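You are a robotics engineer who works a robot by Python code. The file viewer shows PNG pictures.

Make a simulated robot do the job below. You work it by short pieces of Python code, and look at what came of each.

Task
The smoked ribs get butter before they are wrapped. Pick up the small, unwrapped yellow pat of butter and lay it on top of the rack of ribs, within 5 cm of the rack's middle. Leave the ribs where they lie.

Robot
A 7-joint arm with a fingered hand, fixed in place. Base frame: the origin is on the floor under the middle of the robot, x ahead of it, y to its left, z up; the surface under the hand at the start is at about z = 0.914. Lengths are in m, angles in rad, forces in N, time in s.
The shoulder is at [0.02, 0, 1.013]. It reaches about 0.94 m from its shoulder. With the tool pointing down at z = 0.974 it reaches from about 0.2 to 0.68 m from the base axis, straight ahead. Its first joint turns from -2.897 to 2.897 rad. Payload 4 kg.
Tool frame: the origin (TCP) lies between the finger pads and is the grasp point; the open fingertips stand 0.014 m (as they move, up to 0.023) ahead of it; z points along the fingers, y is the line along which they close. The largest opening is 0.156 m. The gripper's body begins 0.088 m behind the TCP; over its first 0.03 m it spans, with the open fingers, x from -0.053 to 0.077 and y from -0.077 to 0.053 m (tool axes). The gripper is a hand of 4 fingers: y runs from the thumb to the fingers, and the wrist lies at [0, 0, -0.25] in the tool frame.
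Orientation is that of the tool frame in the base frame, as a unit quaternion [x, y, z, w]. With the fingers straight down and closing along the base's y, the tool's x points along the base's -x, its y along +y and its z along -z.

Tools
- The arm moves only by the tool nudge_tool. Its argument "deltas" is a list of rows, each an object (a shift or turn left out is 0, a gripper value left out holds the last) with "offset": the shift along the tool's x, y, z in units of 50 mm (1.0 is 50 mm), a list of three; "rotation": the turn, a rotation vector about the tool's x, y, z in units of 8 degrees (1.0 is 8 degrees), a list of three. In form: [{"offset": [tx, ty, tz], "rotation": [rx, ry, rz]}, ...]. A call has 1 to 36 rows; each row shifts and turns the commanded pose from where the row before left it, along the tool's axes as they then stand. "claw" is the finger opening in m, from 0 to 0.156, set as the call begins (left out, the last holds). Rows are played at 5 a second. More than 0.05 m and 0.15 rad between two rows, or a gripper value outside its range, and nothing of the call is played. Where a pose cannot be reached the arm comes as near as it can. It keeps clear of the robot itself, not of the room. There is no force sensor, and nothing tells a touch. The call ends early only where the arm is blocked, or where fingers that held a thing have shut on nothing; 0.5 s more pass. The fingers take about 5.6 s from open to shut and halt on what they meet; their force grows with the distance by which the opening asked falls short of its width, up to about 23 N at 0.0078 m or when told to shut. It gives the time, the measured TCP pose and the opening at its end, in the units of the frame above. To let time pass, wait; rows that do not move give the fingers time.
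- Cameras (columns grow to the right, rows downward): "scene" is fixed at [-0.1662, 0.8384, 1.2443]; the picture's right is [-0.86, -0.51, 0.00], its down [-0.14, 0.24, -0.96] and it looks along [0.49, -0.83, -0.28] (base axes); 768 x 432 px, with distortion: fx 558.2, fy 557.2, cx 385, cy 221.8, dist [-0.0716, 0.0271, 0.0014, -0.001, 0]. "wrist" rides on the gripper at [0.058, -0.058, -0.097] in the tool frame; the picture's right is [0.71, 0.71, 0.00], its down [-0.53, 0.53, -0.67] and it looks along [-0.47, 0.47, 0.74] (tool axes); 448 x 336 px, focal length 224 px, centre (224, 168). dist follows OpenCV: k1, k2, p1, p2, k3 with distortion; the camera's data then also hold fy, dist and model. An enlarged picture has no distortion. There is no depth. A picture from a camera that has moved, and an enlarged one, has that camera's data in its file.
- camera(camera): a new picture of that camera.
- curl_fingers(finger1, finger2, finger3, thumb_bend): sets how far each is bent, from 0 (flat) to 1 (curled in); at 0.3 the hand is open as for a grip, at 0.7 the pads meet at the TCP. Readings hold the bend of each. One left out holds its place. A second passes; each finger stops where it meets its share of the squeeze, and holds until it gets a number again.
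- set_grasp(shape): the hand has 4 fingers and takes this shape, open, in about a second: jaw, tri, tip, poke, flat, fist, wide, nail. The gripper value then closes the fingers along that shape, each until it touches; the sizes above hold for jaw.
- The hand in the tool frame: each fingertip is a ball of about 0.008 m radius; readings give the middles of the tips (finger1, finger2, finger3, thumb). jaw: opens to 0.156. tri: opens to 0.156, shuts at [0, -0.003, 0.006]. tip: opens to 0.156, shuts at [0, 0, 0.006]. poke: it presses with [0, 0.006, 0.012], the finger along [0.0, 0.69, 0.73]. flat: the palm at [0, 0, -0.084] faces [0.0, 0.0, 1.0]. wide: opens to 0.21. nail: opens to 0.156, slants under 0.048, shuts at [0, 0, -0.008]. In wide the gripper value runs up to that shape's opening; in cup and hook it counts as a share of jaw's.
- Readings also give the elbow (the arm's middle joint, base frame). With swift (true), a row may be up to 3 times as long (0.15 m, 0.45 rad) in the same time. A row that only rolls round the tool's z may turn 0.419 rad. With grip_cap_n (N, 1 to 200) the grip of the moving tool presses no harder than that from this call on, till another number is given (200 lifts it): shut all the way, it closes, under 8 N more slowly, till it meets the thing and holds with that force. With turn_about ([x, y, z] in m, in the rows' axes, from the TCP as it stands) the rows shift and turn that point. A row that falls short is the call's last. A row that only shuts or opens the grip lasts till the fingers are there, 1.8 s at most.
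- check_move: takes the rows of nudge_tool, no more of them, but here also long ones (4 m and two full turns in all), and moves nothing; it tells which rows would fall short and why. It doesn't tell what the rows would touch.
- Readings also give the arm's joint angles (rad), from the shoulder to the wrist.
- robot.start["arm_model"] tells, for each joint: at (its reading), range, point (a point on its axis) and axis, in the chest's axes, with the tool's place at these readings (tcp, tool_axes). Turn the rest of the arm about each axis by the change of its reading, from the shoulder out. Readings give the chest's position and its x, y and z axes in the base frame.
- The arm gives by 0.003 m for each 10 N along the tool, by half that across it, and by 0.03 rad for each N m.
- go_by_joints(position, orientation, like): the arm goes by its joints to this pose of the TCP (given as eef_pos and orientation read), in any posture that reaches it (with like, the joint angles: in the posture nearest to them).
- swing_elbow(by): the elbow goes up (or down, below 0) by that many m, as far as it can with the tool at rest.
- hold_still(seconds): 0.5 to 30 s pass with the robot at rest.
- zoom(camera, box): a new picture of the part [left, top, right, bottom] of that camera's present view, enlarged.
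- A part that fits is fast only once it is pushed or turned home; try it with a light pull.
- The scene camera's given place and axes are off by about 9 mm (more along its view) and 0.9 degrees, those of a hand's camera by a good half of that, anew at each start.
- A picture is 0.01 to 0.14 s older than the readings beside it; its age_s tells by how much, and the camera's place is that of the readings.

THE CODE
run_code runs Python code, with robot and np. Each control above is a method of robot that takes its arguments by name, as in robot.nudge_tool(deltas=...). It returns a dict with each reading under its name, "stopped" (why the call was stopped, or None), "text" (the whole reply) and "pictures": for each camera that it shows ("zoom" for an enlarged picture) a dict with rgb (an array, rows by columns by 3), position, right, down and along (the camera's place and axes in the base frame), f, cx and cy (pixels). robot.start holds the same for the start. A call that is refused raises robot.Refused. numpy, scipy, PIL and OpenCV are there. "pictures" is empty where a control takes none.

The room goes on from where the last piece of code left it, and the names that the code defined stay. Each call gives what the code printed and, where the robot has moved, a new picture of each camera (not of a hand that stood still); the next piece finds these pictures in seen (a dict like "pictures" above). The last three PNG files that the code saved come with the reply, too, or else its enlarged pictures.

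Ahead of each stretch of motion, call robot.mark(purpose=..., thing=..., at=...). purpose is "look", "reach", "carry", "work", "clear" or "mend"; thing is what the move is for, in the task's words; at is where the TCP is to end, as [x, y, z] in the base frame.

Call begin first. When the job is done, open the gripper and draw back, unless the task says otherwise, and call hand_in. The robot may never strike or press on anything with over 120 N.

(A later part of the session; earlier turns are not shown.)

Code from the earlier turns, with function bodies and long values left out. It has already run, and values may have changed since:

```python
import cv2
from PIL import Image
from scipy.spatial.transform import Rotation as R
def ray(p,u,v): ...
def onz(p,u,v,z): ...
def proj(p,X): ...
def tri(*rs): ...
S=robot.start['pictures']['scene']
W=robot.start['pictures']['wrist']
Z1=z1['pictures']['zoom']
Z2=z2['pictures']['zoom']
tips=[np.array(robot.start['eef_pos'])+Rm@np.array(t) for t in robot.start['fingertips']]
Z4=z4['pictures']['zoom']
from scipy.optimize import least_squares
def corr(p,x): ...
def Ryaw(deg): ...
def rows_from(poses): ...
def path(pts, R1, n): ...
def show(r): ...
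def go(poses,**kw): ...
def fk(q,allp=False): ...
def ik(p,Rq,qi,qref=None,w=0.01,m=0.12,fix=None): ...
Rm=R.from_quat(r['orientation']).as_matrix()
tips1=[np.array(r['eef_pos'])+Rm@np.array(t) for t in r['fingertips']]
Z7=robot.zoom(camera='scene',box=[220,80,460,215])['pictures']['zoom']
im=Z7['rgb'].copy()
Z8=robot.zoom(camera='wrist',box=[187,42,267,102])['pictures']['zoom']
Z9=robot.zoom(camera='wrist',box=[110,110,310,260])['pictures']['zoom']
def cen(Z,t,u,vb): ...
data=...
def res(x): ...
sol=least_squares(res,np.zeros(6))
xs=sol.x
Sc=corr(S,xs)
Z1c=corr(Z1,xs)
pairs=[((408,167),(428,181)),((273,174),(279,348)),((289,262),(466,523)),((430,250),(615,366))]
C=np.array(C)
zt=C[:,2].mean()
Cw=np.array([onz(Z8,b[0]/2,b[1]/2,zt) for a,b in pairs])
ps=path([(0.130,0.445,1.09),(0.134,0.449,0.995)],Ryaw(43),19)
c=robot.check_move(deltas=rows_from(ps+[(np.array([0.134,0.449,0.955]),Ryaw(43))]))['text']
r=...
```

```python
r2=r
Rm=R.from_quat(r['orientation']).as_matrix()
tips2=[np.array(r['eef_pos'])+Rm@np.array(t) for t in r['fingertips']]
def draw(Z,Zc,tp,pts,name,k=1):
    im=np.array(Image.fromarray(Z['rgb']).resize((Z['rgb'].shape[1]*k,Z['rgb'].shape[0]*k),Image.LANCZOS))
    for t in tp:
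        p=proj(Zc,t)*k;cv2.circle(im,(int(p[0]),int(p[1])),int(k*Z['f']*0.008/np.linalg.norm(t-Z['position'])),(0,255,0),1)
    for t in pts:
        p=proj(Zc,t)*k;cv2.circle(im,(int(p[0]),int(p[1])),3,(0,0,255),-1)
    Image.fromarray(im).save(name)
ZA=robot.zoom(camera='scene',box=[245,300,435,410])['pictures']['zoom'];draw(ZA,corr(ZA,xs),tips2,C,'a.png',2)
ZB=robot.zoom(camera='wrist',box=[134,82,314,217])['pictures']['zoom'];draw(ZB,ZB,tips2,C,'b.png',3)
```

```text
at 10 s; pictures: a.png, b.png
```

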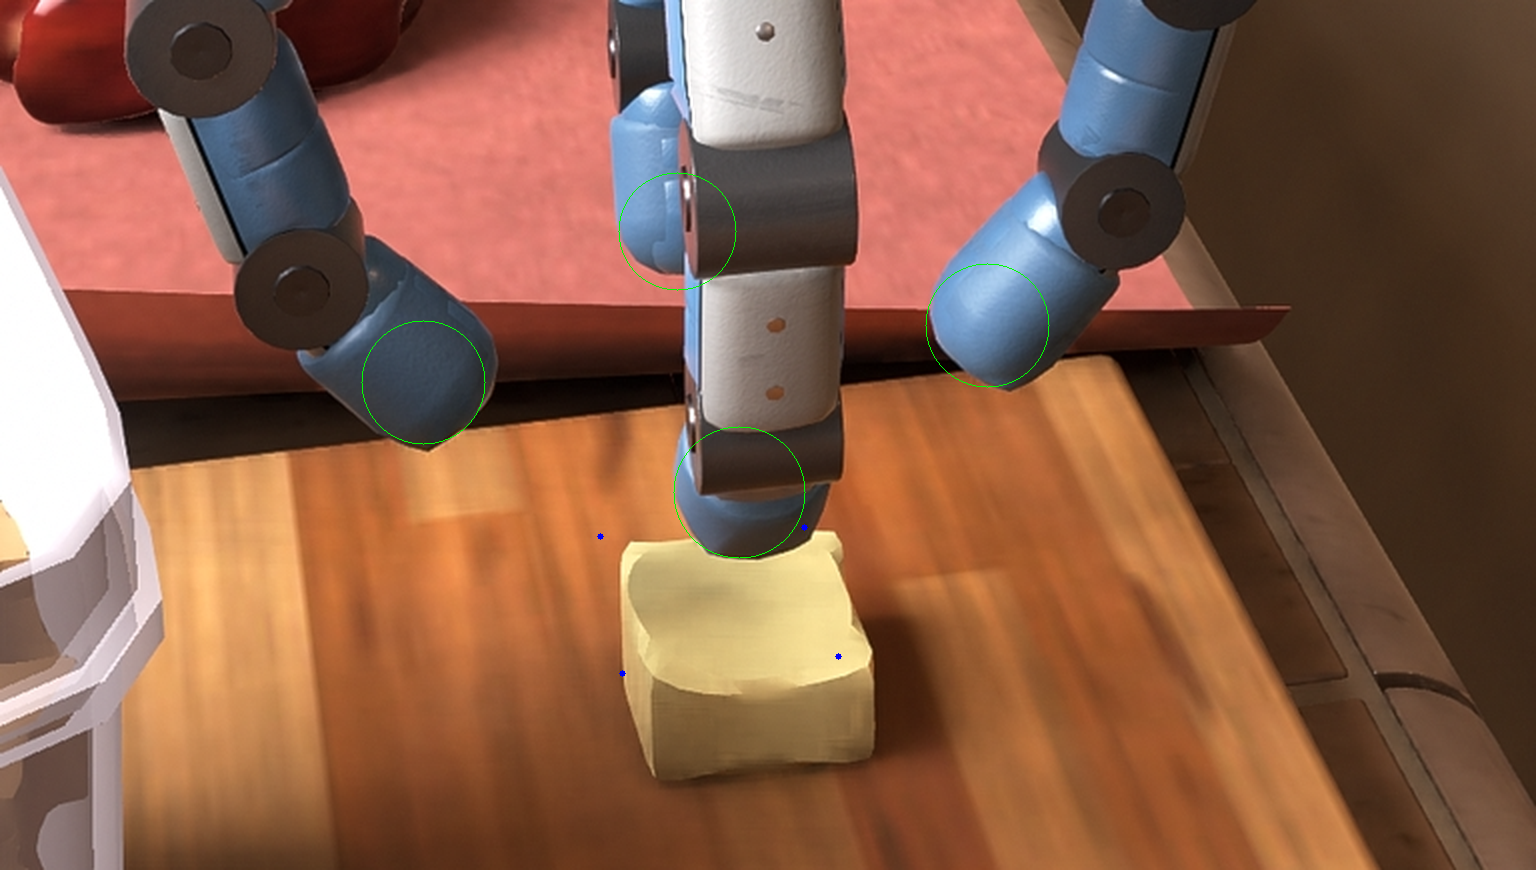

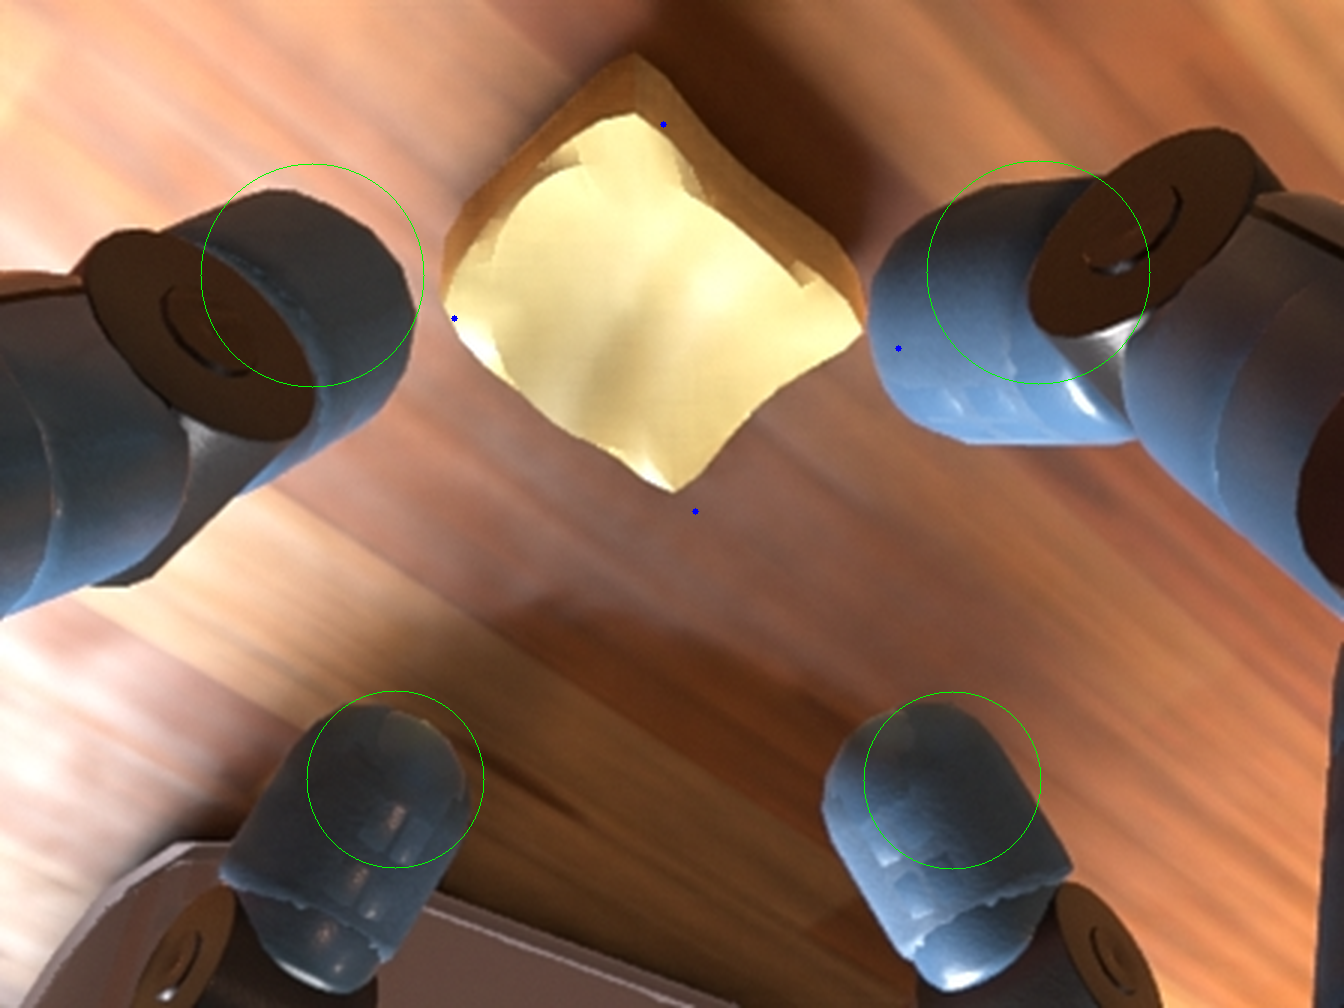

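```python
def corrw(p,x):
    B=np.array([p['right'],p['down'],p['along']]).T
    return corr(p,np.r_[B@x[:3],B@x[3:6]])
dS=data+[(ZA,tips2[0],(994/2,323/2)),(ZA,tips2[1],(751/2,492/2)),(ZA,tips2[2],(430/2,382/2)),(ZA,tips2[3],(677/2,218/2))]
dW=[(ZB,tips2[0],(990/3,295/3)),(ZB,tips2[1],(925/3,790/3)),(ZB,tips2[2],(375/3,792/3)),(ZB,tips2[3],(295/3,298/3))]
cB=[(634,114),(443,298),(674,492),(863,330)]
def res(x):
    a,b,P=x[:6],x[6:12],x[12:].reshape(4,3)
    r=[(proj(corr(Z,a),t)-o)/(Z['f']*0.0015) for Z,t,o in dS]
    r+=[(proj(corrw(Z,b),t)-o)/(Z['f']*0.008) for Z,t,o in dW]
    for X,(s,w),w2 in zip(P,pairs,cB):
        r+=[(proj(corr(Z1,a),X)-s)/(Z1['f']*0.001),(proj(corrw(Z8,b),X)-np.array(w)/2)/(Z8['f']*0.003),(proj(corrw(ZB,b),X)-np.array(w2)/3)/(ZB['f']*0.004)]
    return np.concatenate(r+[a[:3]/0.014,a[3:]/0.007,b[:3]/0.008,b[3:]/0.004])
sol=least_squares(res,np.r_[xs,np.zeros(6),C.ravel()]);xs=sol.x[:6];xw=sol.x[6:12];P=sol.x[12:].reshape(4,3)
print(xs,xw,P,P.mean(0),np.abs(sol.fun).max(),sep='\n')
Z1c=corr(Z1,xs)
for X,uv in((P[2],(291,327)),(P[3],(431,313))):
    print('bottom',tri(ray(Z1c,*uv),(X,np.array([0,0,1.]))))
print(tri(ray(corrw(ZB,xw),636/3,54/3),(P[0],np.array([0,0,1.]))))
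for i in range(4):
    d=P[(i+1)%4]-P[i];print(np.linalg.norm(d),np.degrees(np.arctan2(d[1],d[0])))
```

```text
[-0.0247 -0.0147  0.0118  0.0045  0.0034 -0.0031]
[ 0.014   0.0036  0.0029  0.0022  0.0008 -0.0052]
[[0.134  0.425  0.9536]
 [0.1537 0.4425 0.9546]
 [0.1322 0.4662 0.954 ]
 [0.1127 0.4479 0.9532]]
[0.1332 0.4454 0.9538]
1.7663677235298796
bottom (array([0.1322, 0.4662, 0.9401]), [np.float64(2.58599235188308e-05), np.float64(2.5859923518702244e-05)])
bottom (array([0.1126, 0.4478, 0.9396]), [np.float64(0.0001253687505776235), np.float64(0.0001253687505775667)])
(array([0.1342, 0.425 , 0.9408]), [np.float64(0.00017281265885870712), np.float64(0.00017281265885864565)])
0.026386555315619568 41.72952286590564
0.031997285417641665 132.3576959320935
0.02667353258678153 -136.74900625977293
0.031291258222768244 -47.11016467301277
at 10 s; pictures: none, as the robot has not moved
```

```python
g=np.array([0.1329,0.4456,0.955])
robot.mark(purpose='reach',thing='pat of butter',at=g.tolist())
r=go(path([(0.1329,0.4456,0.98),g],Ryaw(43),6),claw=0.046)
r=go([(g,Ryaw(43))]*3,claw=0.0,grip_cap_n=4)
print(r['text'])
robot.zoom(camera='scene',box=[245,320,435,430]);robot.zoom(camera='wrist',box=[134,92,314,227])
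```

```text
stopped None
clock 11.9
eef_pos [0.1324, 0.4457, 0.9552]
orientation [-0.368, 0.93, -0.002, -0.001]
grip_width 0.0458
bend [0.58, 0.58, 0.58, 0.58]
fingertips [[0.0307, 0.0003, 0.0055], [-0.0001, 0.0313, 0.0061], [-0.0309, -0.0003, 0.0061], [-0.0003, -0.0304, 0.0058]]
joint angles [-0.3, 0.625, 1.365, 1.754, 2.508, -1.306, 2.628]
elbow [0.1971, 0.093, 1.2738]
stopped None
clock 13.9
eef_pos [0.1316, 0.4459, 0.9559]
orientation [-0.368, 0.93, -0.001, -0.002]
grip_width 0.0211
bend [0.66, 0.64, 0.64, 0.64]
fingertips [[0.0156, -0.0003, 0.0053], [0.0002, 0.0188, 0.0069], [-0.0202, -0.0006, 0.0072], [-0.0003, -0.0199, 0.0064]]
joint angles [-0.298, 0.625, 1.368, 1.752, 2.508, -1.307, 2.63]
elbow [0.1971, 0.093, 1.2738]
clock: 13.9
eef_pos: [0.1316, 0.4459, 0.9559]
orientation: [-0.368, 0.93, -0.001, -0.002]
grip_width: 0.0211
shape: jaw
bend: [0.66, 0.64, 0.64, 0.64]
fingertips: [[0.0156, -0.0003, 0.0053], [0.0002, 0.0188, 0.0069], [-0.0202, -0.0006, 0.0072], [-0.0003, -0.0199, 0.0064]]
joint angles: [-0.298, 0.625, 1.368, 1.752, 2.508, -1.307, 2.63]
elbow: [0.1971, 0.093, 1.2738]
joints allow a turn about the tool's z of: [0.524, -5.934]
chest position: [0.0003, -0.0014, 1.0143]
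chest axes: [[1.0, 0.0, 0.0], [0.0, 1.0, 0.0], [0.0, 0.0, 1.0]]
at 14 s; pictures: scene, wrist, 023_zoom.png, 024_zoom.png
```

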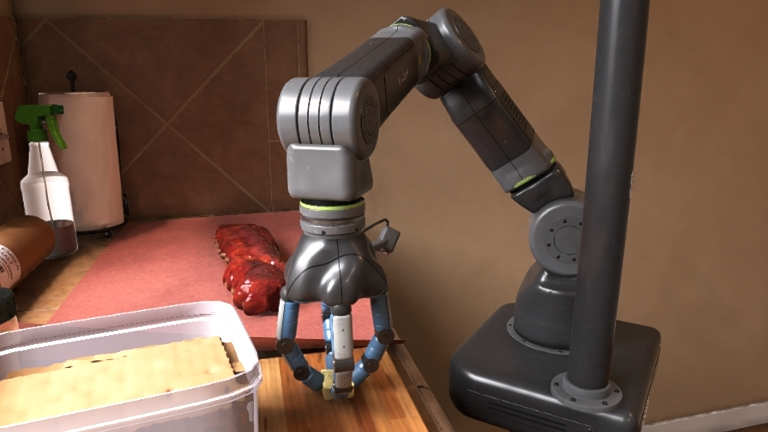

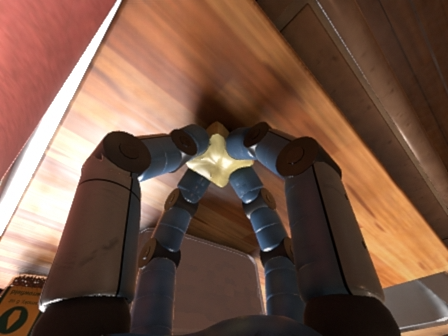

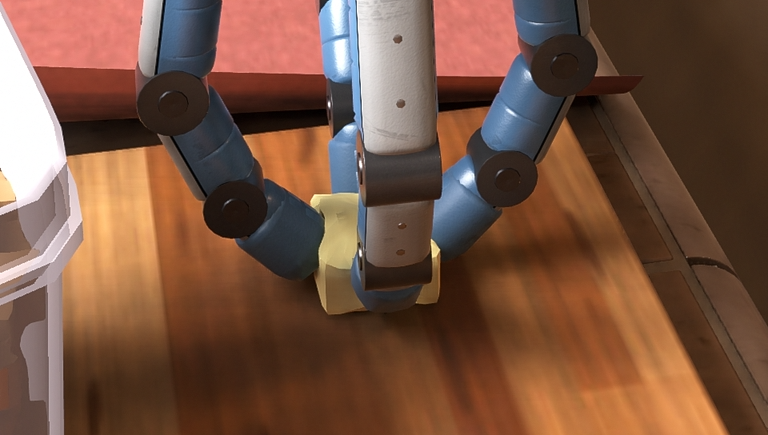

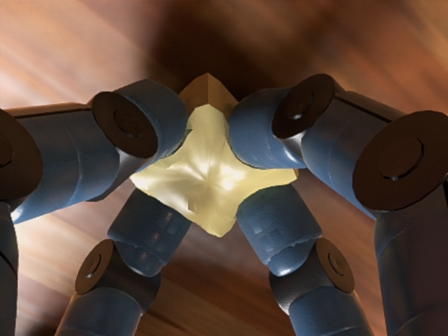

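```python
Wc=corrw(W,xw);Z2c=corr(Z2,xs);Sc=corr(S,xs)
print('paper edge',[onz(Sc,*a,.915)[:2].sum() for a in((322,210),(393,339))],[onz(Wc,*a,.915)[:2].sum() for a in((10,11.7),(440,12))])
print('wrist near side',[onz(Wc,u/3,v/3,0.925).round(3) for u,v in [(280,322),(480,302),(660,303),(820,268),(935,300),(962,370)]])
print('wrist far side',[onz(Wc,u/3,v/3,0.94).round(3) for u,v in [(275,475),(480,460),(640,437),(720,452),(890,428),(945,405)]])
for z in (0.925,0.935,0.945): print('scene far end',z,[onz(Z2c,u,v,z).round(3) for u,v in [(218,83),(290,77),(372,93)]])
print('scene left side',[onz(Z2c,u,v,0.925).round(3) for u,v in [(203,125),(206,152),(222,187),(237,203),(225,262),(260,330)]])
print('scene right side',[onz(Z2c,u,v,0.925).round(3) for u,v in [(390,112),(418,165),(485,280),(470,335)]])
print('scene near end',[onz(Z2c,u,v,0.917).round(3) for u,v in [(325,385),(410,372)]])
```

```text
paper edge [np.float64(0.4364992425237225), np.float64(0.44549443665758437)] [np.float64(0.44417463410429814), np.float64(0.4452503981992636)]
wrist near side [array([0.606, 0.025, 0.925]), array([0.517, 0.097, 0.925]), array([0.447, 0.168, 0.925]), array([0.373, 0.215, 0.925]), array([0.339, 0.274, 0.925]), array([0.351, 0.324, 0.925])]
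wrist far side [array([0.699, 0.07 , 0.94 ]), array([0.597, 0.156, 0.94 ]), array([0.513, 0.215, 0.94 ]), array([0.486, 0.258, 0.94 ]), array([0.401, 0.318, 0.94 ]), array([0.369, 0.327, 0.94 ])]
scene far end 0.925 [array([0.76 , 0.02 , 0.925]), array([ 0.731, -0.016,  0.925]), array([ 0.656, -0.014,  0.925])]
scene far end 0.935 [array([0.731, 0.046, 0.935]), array([0.703, 0.011, 0.935]), array([0.63 , 0.013, 0.935])]
scene far end 0.945 [array([0.702, 0.072, 0.945]), array([0.674, 0.039, 0.945]), array([0.604, 0.04 , 0.945])]
scene left side [array([0.692, 0.095, 0.925]), array([0.648, 0.133, 0.925]), array([0.591, 0.174, 0.925]), array([0.563, 0.189, 0.925]), array([0.501, 0.256, 0.925]), array([0.423, 0.308, 0.925])]
scene right side [array([0.615, 0.014, 0.925]), array([0.526, 0.089, 0.925]), array([0.377, 0.209, 0.925]), array([0.34 , 0.265, 0.925])]
scene near end [array([0.37 , 0.323, 0.917]), array([0.348, 0.295, 0.917])]
at 14 s; pictures: none, as the robot has not moved
```

```python
robot.mark(purpose='carry',thing='pat of butter',at=[0.512,0.167,0.97])
r=go(path([(0.1329,0.4456,0.975),(0.135,0.442,0.995)],Ryaw(43),5),claw=0.0,grip_cap_n=2)
robot.zoom(camera='scene',box=[245,300,435,410]);robot.zoom(camera='wrist',box=[134,92,314,227])
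```

```text
stopped None
clock 15.4
eef_pos [0.1335, 0.4428, 0.9949]
orientation [-0.367, 0.93, -0.002, -0.001]
grip_width 0.0213
bend [0.66, 0.65, 0.64, 0.64]
fingertips [[0.0156, -0.0003, 0.0053], [0.0, 0.018, 0.0072], [-0.0194, 0.0003, 0.006], [-0.0003, -0.0199, 0.0064]]
joint angles [-0.26, 0.579, 1.421, 1.696, 2.56, -1.386, 2.592]
elbow [0.189, 0.0814, 1.2818]
at 15 s; pictures: scene, wrist, 027_zoom.png, 028_zoom.png
```

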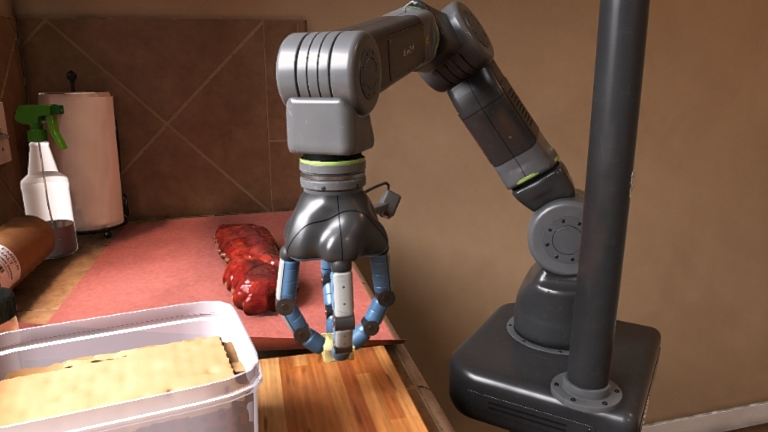

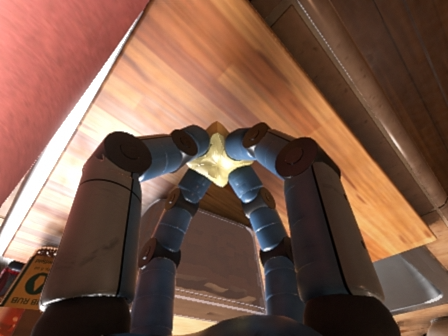

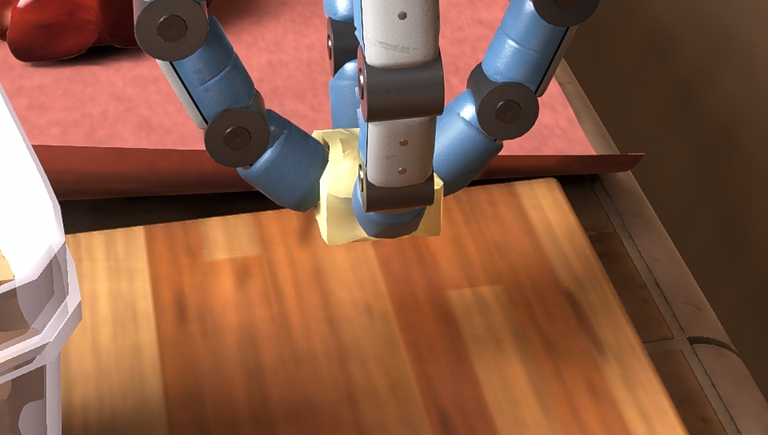

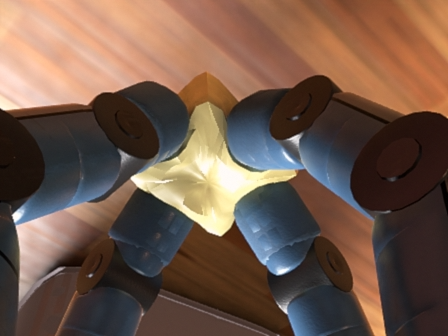

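```python
ps=path([(0.165,0.405,1.08),(0.42,0.24,1.11),(0.507,0.162,1.06)],Ryaw(4),20)
rw=rows_from(ps);print(max(np.linalg.norm(a['offset']) for a in rw))
c=robot.check_move(deltas=rows_from(ps+[(np.array([0.512,0.167,0.96]),Ryaw(4))]))['text'];print(c)
if 'would fall short' not in c:
    robot.mark(purpose='carry',thing='pat of butter',at=[0.512,0.167,0.97])
    r=go(ps,grip_cap_n=1.2);r3=r
    ZC=robot.zoom(camera='scene',box=[160,170,360,320])['pictures']['zoom'];Image.fromarray(ZC['rgb']).resize((1536,870),Image.LANCZOS).save('a.png')
    W3=robot.camera(camera='wrist')['pictures']['wrist'];Image.fromarray(W3['rgb']).resize((1344,1008),Image.LANCZOS).save('b.png')
```

```text
0.7682011624701856
every row is in reach
fingertips at the last pose, as now bent (base frame): [[0.496, 0.166, 0.954], [0.511, 0.185, 0.953], [0.531, 0.168, 0.954], [0.513, 0.147, 0.954]]
stopped None
clock 19.9
eef_pos [0.5063, 0.1609, 1.0586]
orientation [-0.033, 0.999, -0.001, -0.001]
grip_width 0.0212
bend [0.66, 0.65, 0.64, 0.64]
fingertips [[0.0156, -0.0003, 0.0053], [0.0003, 0.0182, 0.0059], [-0.0196, 0.0007, 0.0069], [-0.0003, -0.0199, 0.0064]]
joint angles [0.496, 0.709, 1.374, 1.316, 2.447, -1.641, 2.265]
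elbow [0.2287, -0.0706, 1.2573]
at 20 s; pictures: scene, wrist, a.png, b.png
```

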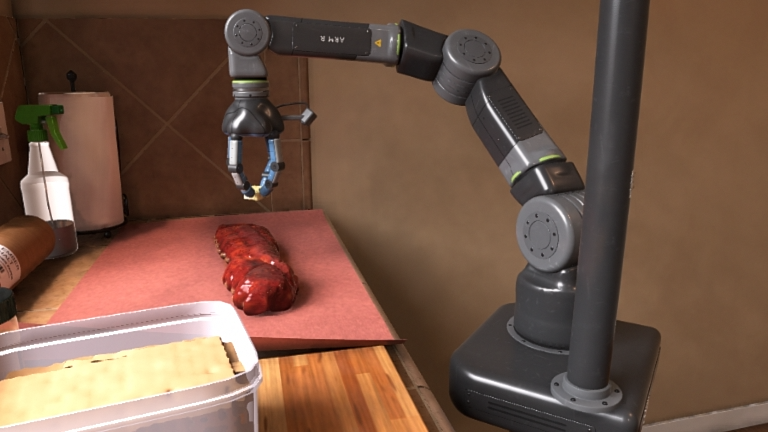

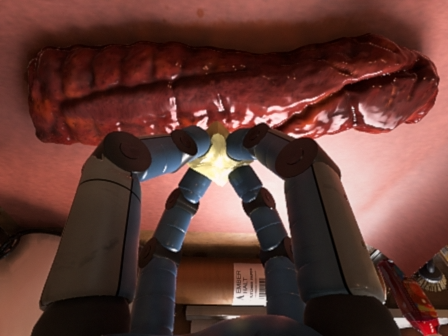

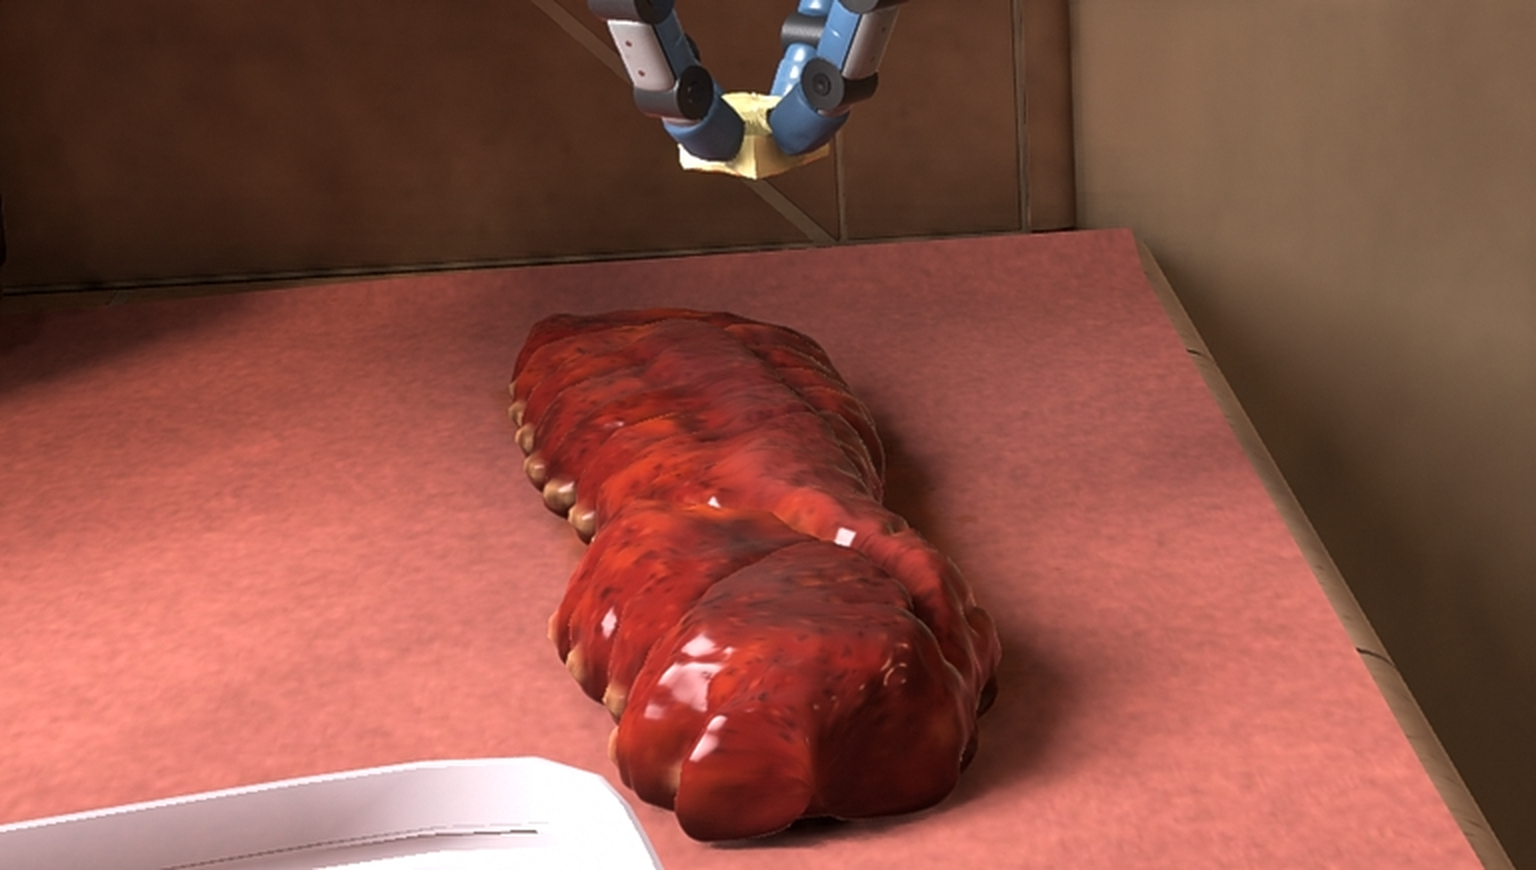

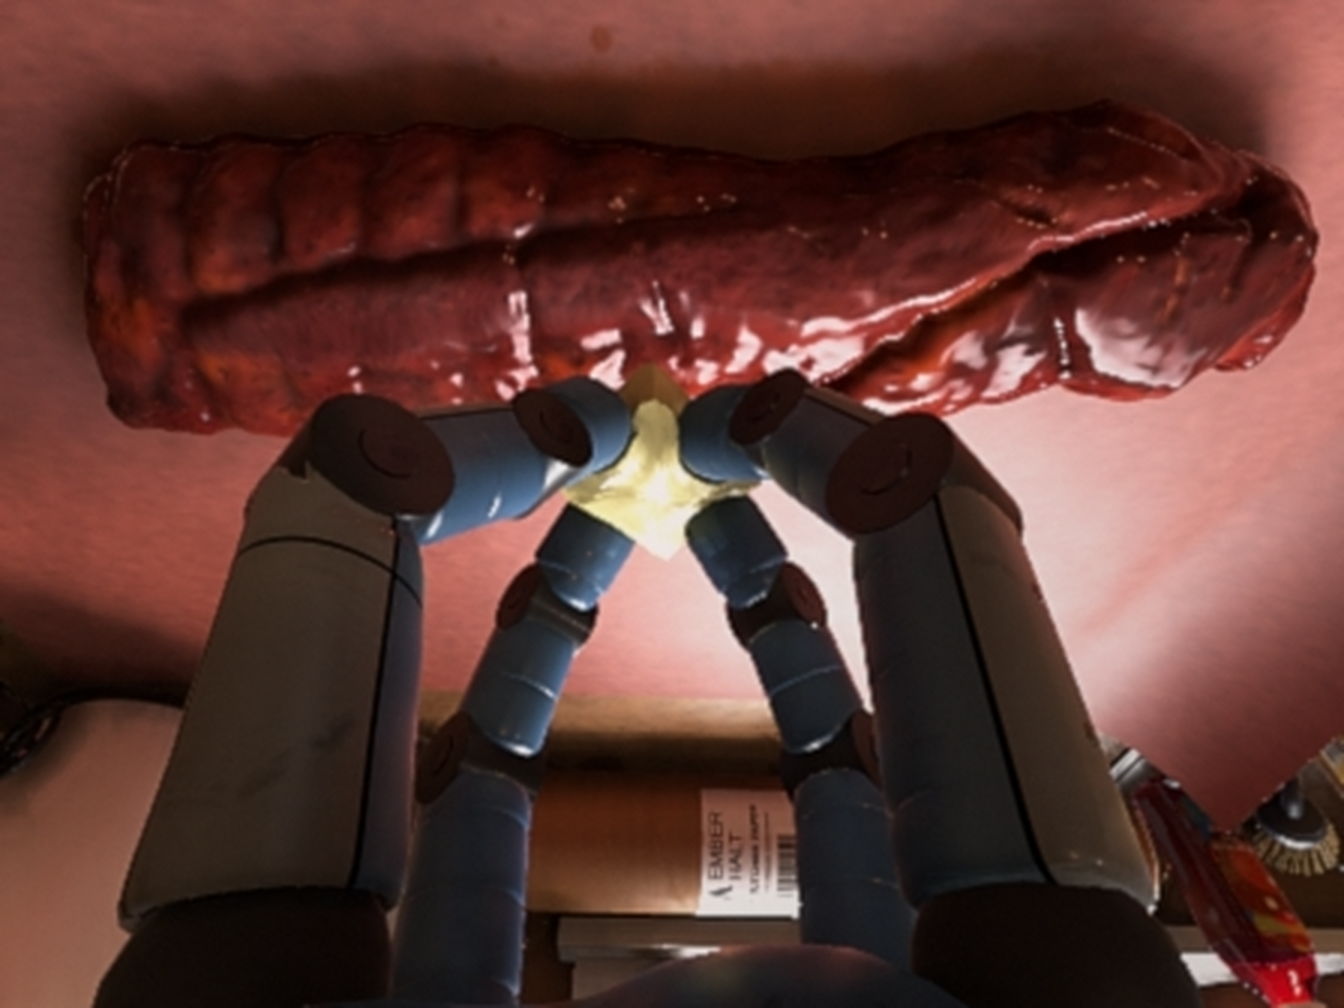

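```python
W3c=corrw(W3,xw);ZCc=corr(ZC,xs)
for n,a,b in [('spot',(529,254),(600,38)),('junction',(490,374),(515,247)),('ridge end',(300,412),(185,312)),('junction2',(785,365),(1035,262)),('groove',(455,358),(462,222)),('dent',(775,337),(1035,215)),('glint',(572,402),(660,312)),('tip',(962,370),(1318,245))]:
    print(n,tri(ray(Wc,a[0]/3,a[1]/3),ray(W3c,b[0]/3,b[1]/3)))
out=[(85,200),(130,143),(300,140),(440,123),(620,140),(800,160),(950,130),(1105,100),(1250,155),(1318,240),(1290,330),(1250,368),(1150,400),(950,412),(300,433),(180,430),(110,410),(88,320)]
O=np.array([onz(W3c,u/3,v/3,0.93)[:2] for u,v in out]);print(O.round(3))
print(cv2.minAreaRect((O*1000).astype(np.float32)));m=cv2.moments((O*1000).astype(np.float32));print(m['m10']/m['m00'],m['m01']/m['m00'])
ZD=robot.zoom(camera='wrist',box=[150,30,310,150])['pictures']['zoom'];ZDc=corrw(ZD,xw)
ZE=robot.zoom(camera='scene',box=[195,215,323,287])['pictures']['zoom'];ZEc=corr(ZE,xs)
def br(Z):
    q=dict(Z);q['rgb']=(255*(Z['rgb']/255.)**0.6).astype(np.uint8);return q
pts=[(0.512,0.167,z) for z in(0.94,0.95,0.96)]
draw(br(ZD),ZDc,[],pts,'a.png',3);draw(br(ZE),ZEc,[],pts,'b.png',2)
```

```text
spot (array([0.4838, 0.1041, 0.906 ]), [np.float64(0.001452933038224089), np.float64(0.0014529330382240105)])
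junction (array([0.5378, 0.1245, 0.9445]), [np.float64(0.0008958119882132084), np.float64(0.0008958119882131631)])
ridge end (array([0.6732, 0.0598, 0.9055]), [np.float64(0.0002724237801736814), np.float64(0.0002724237801733992)])
junction2 (array([0.4161, 0.2337, 0.9519]), [np.float64(0.0008812168307482452), np.float64(0.0008812168307480104)])
groove (array([0.551 , 0.1081, 0.931 ]), [np.float64(0.0023018154787292546), np.float64(0.0023018154787292017)])
dent (array([0.4101, 0.219 , 0.9505]), [np.float64(0.0022442349250260626), np.float64(0.0022442349250261133)])
glint (array([0.5133, 0.1659, 0.9571]), [np.float64(0.0018832207553845307), np.float64(0.0018832207553844892)])
tip (array([0.3476, 0.2968, 0.9508]), [np.float64(0.006561206211424538), np.float64(0.006561206211424762)])
[[0.636 0.025]
 [0.608 0.028]
 [0.568 0.062]
 [0.532 0.088]
 [0.494 0.127]
 [0.456 0.168]
 [0.416 0.192]
 [0.378 0.215]
 [0.349 0.26 ]
 [0.338 0.305]
 [0.352 0.337]
 [0.367 0.345]
 [0.4   0.335]
 [0.463 0.287]
 [0.67  0.118]
 [0.705 0.085]
 [0.716 0.062]
 [0.681 0.042]]
((513.3876953125, 174.1605682373047), (110.71312713623047, 456.25653076171875), 50.814937591552734)
517.1174304685821 176.68170753806615
at 20 s; pictures: a.png, b.png
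```

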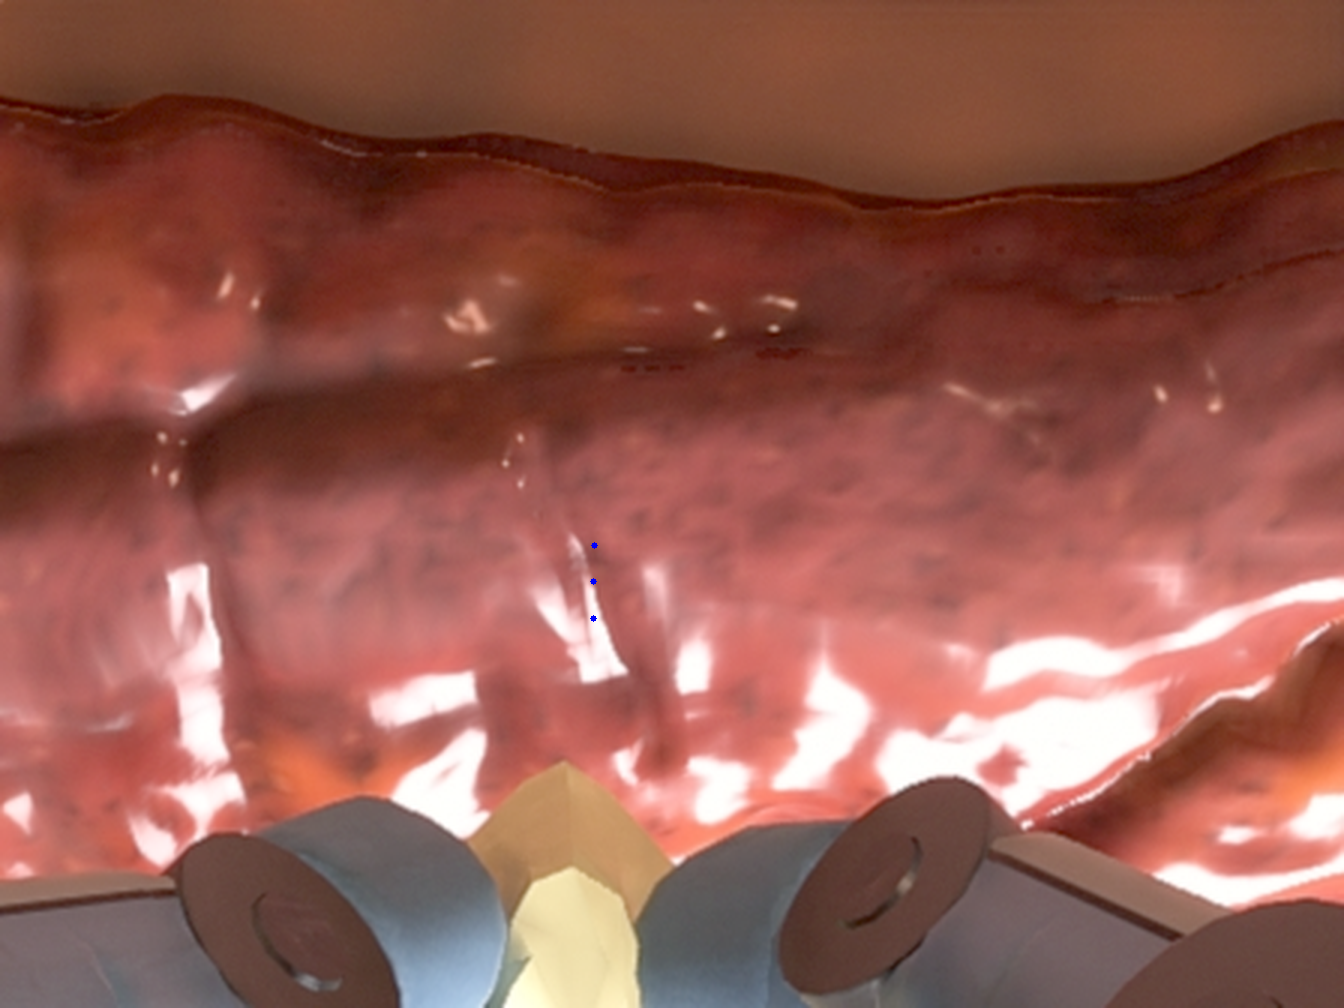

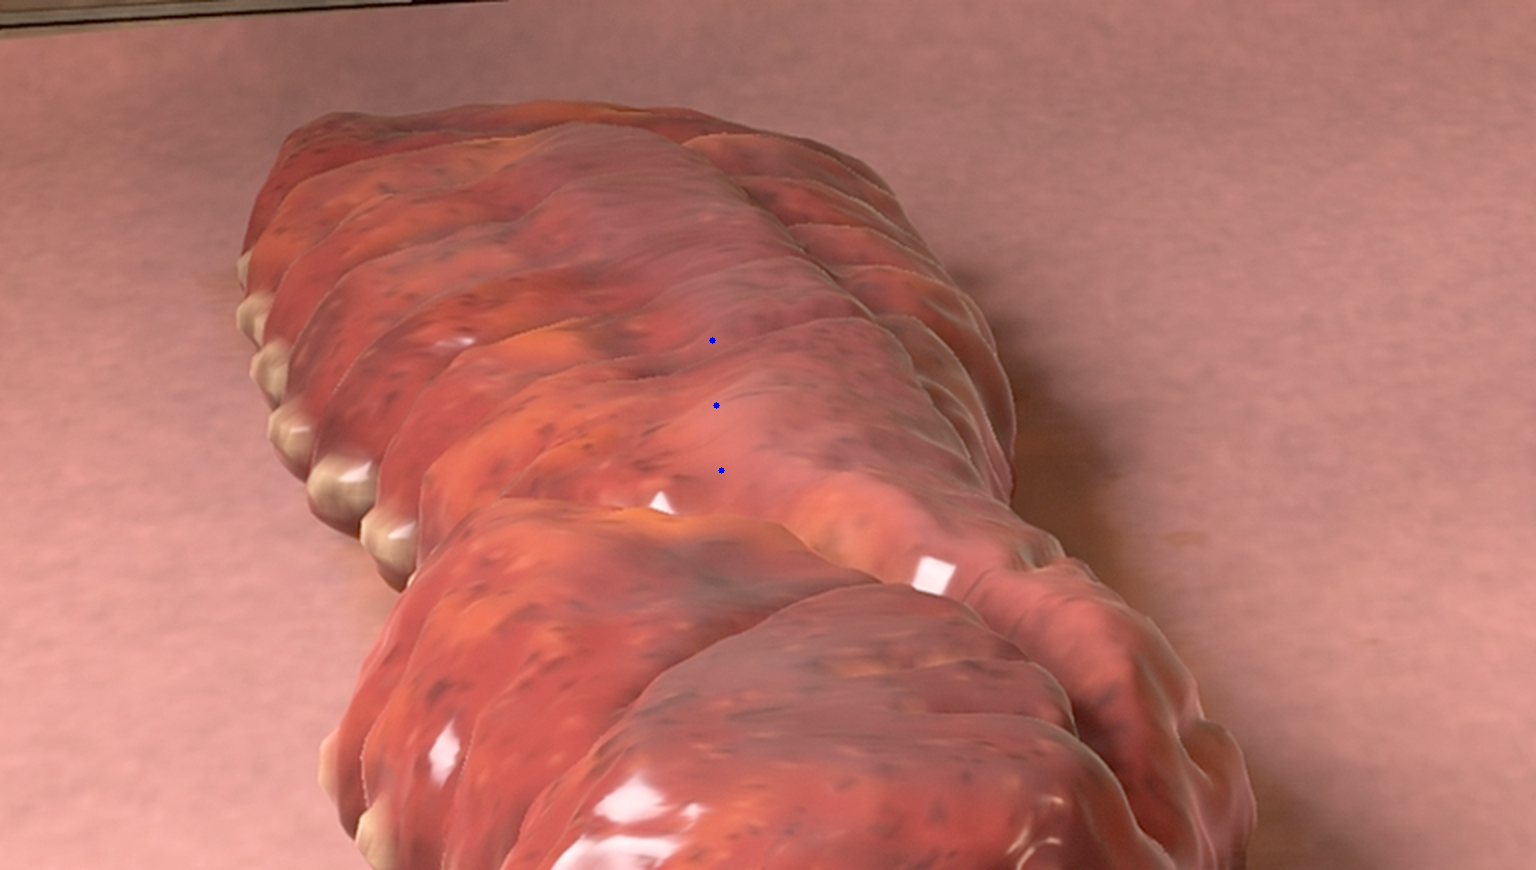

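```python
robot.mark(purpose='carry',thing='pat of butter',at=[0.511,0.164,0.973])
r=go(path([(0.511,0.164,1.03),(0.511,0.164,0.986)],Ryaw(4),7));r4=r
ZF=robot.zoom(camera='wrist',box=[124,62,324,212])['pictures']['zoom'];ZFc=corrw(ZF,xw)
ZG=robot.zoom(camera='scene',box=[195,215,323,287])['pictures']['zoom'];ZGc=corr(ZG,xs)
Rm=R.from_quat(r['orientation']).as_matrix()
tips4=[np.array(r['eef_pos'])+Rm@np.array(t) for t in r['fingertips']]
draw(br(ZF),ZFc,[],pts,'a.png',3);draw(br(ZG),ZGc,tips4,pts,'b.png',2)
```

```text
stopped None
clock 21.7
eef_pos [0.5098, 0.1625, 0.9872]
orientation [-0.033, 0.999, -0.001, -0.001]
grip_width 0.0212
bend [0.66, 0.65, 0.64, 0.64]
fingertips [[0.0156, -0.0003, 0.0053], [0.0003, 0.0182, 0.0059], [-0.0196, 0.0007, 0.0069], [-0.0003, -0.0199, 0.0064]]
joint angles [0.52, 0.773, 1.34, 1.468, 2.389, -1.487, 2.318]
elbow [0.2412, -0.0851, 1.2399]
at 22 s; pictures: scene, wrist, a.png, b.png
```

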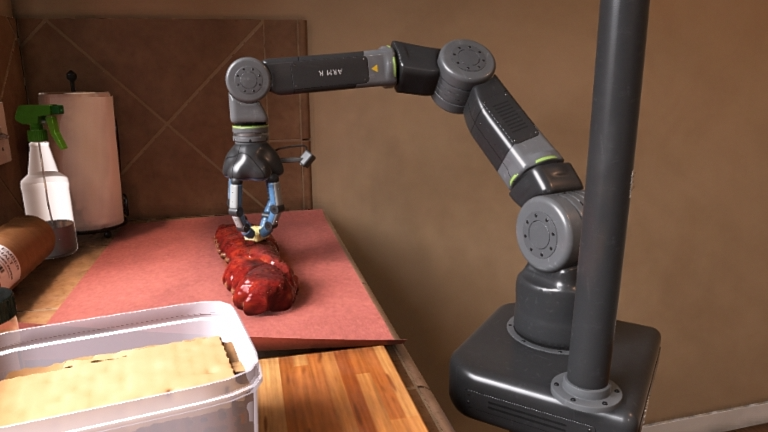

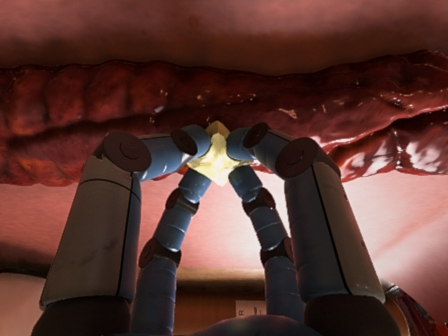

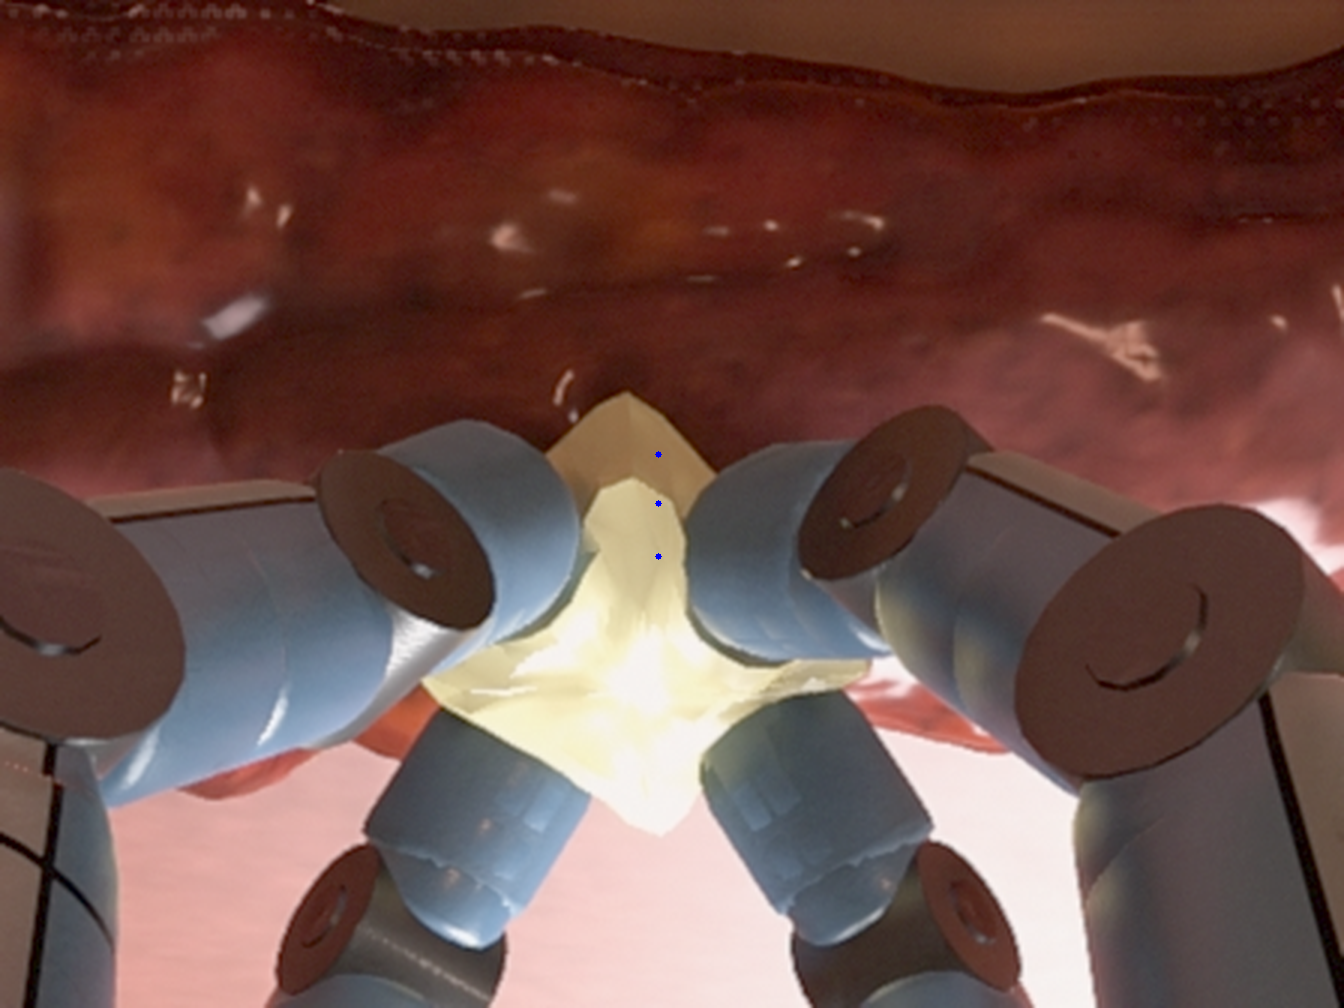

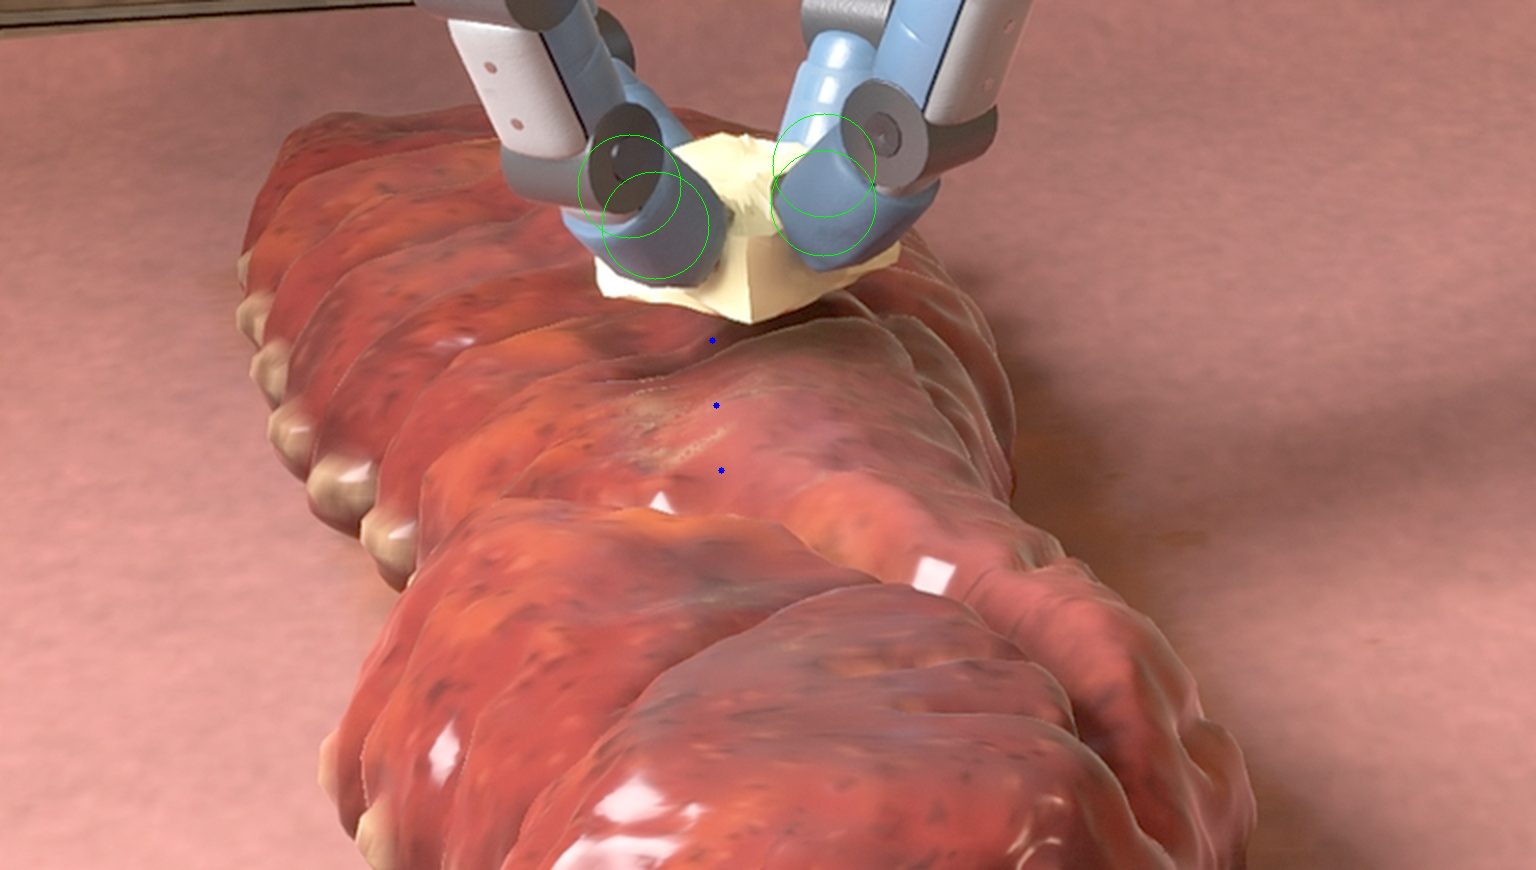

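```python
d=np.array([np.cos(np.radians(51)),np.sin(np.radians(51)),0])
Rp=R.from_rotvec(np.cross([0,0,1],d)*np.radians(6))*Ryaw(4)
robot.mark(purpose='carry',thing='pat of butter',at=[0.511,0.164,0.9755])
r=go(path([(0.511,0.164,0.9755)],Rp,5))
ZF=robot.zoom(camera='wrist',box=[124,62,324,212])['pictures']['zoom'];ZFc=corrw(ZF,xw)
ZH=robot.zoom(camera='scene',box=[195,215,323,287])['pictures']['zoom']
draw(br(ZF),ZFc,[],[],'a.png',3);draw(br(ZH),ZGc,[],[],'b.png',2)
```

```text
stopped None
clock 23.2
eef_pos [0.512, 0.1634, 0.9774]
orientation [-0.032, 0.998, -0.039, -0.033]
grip_width 0.0215
bend [0.66, 0.65, 0.64, 0.64]
fingertips [[0.0156, -0.0003, 0.0053], [0.0003, 0.0182, 0.0059], [-0.0196, 0.0007, 0.0069], [-0.0003, -0.0199, 0.0064]]
joint angles [0.408, 0.81, 1.267, 1.381, 2.367, -1.59, 2.32]
elbow [0.2574, -0.0629, 1.2285]
at 23 s; pictures: scene, wrist, a.png, b.png
```

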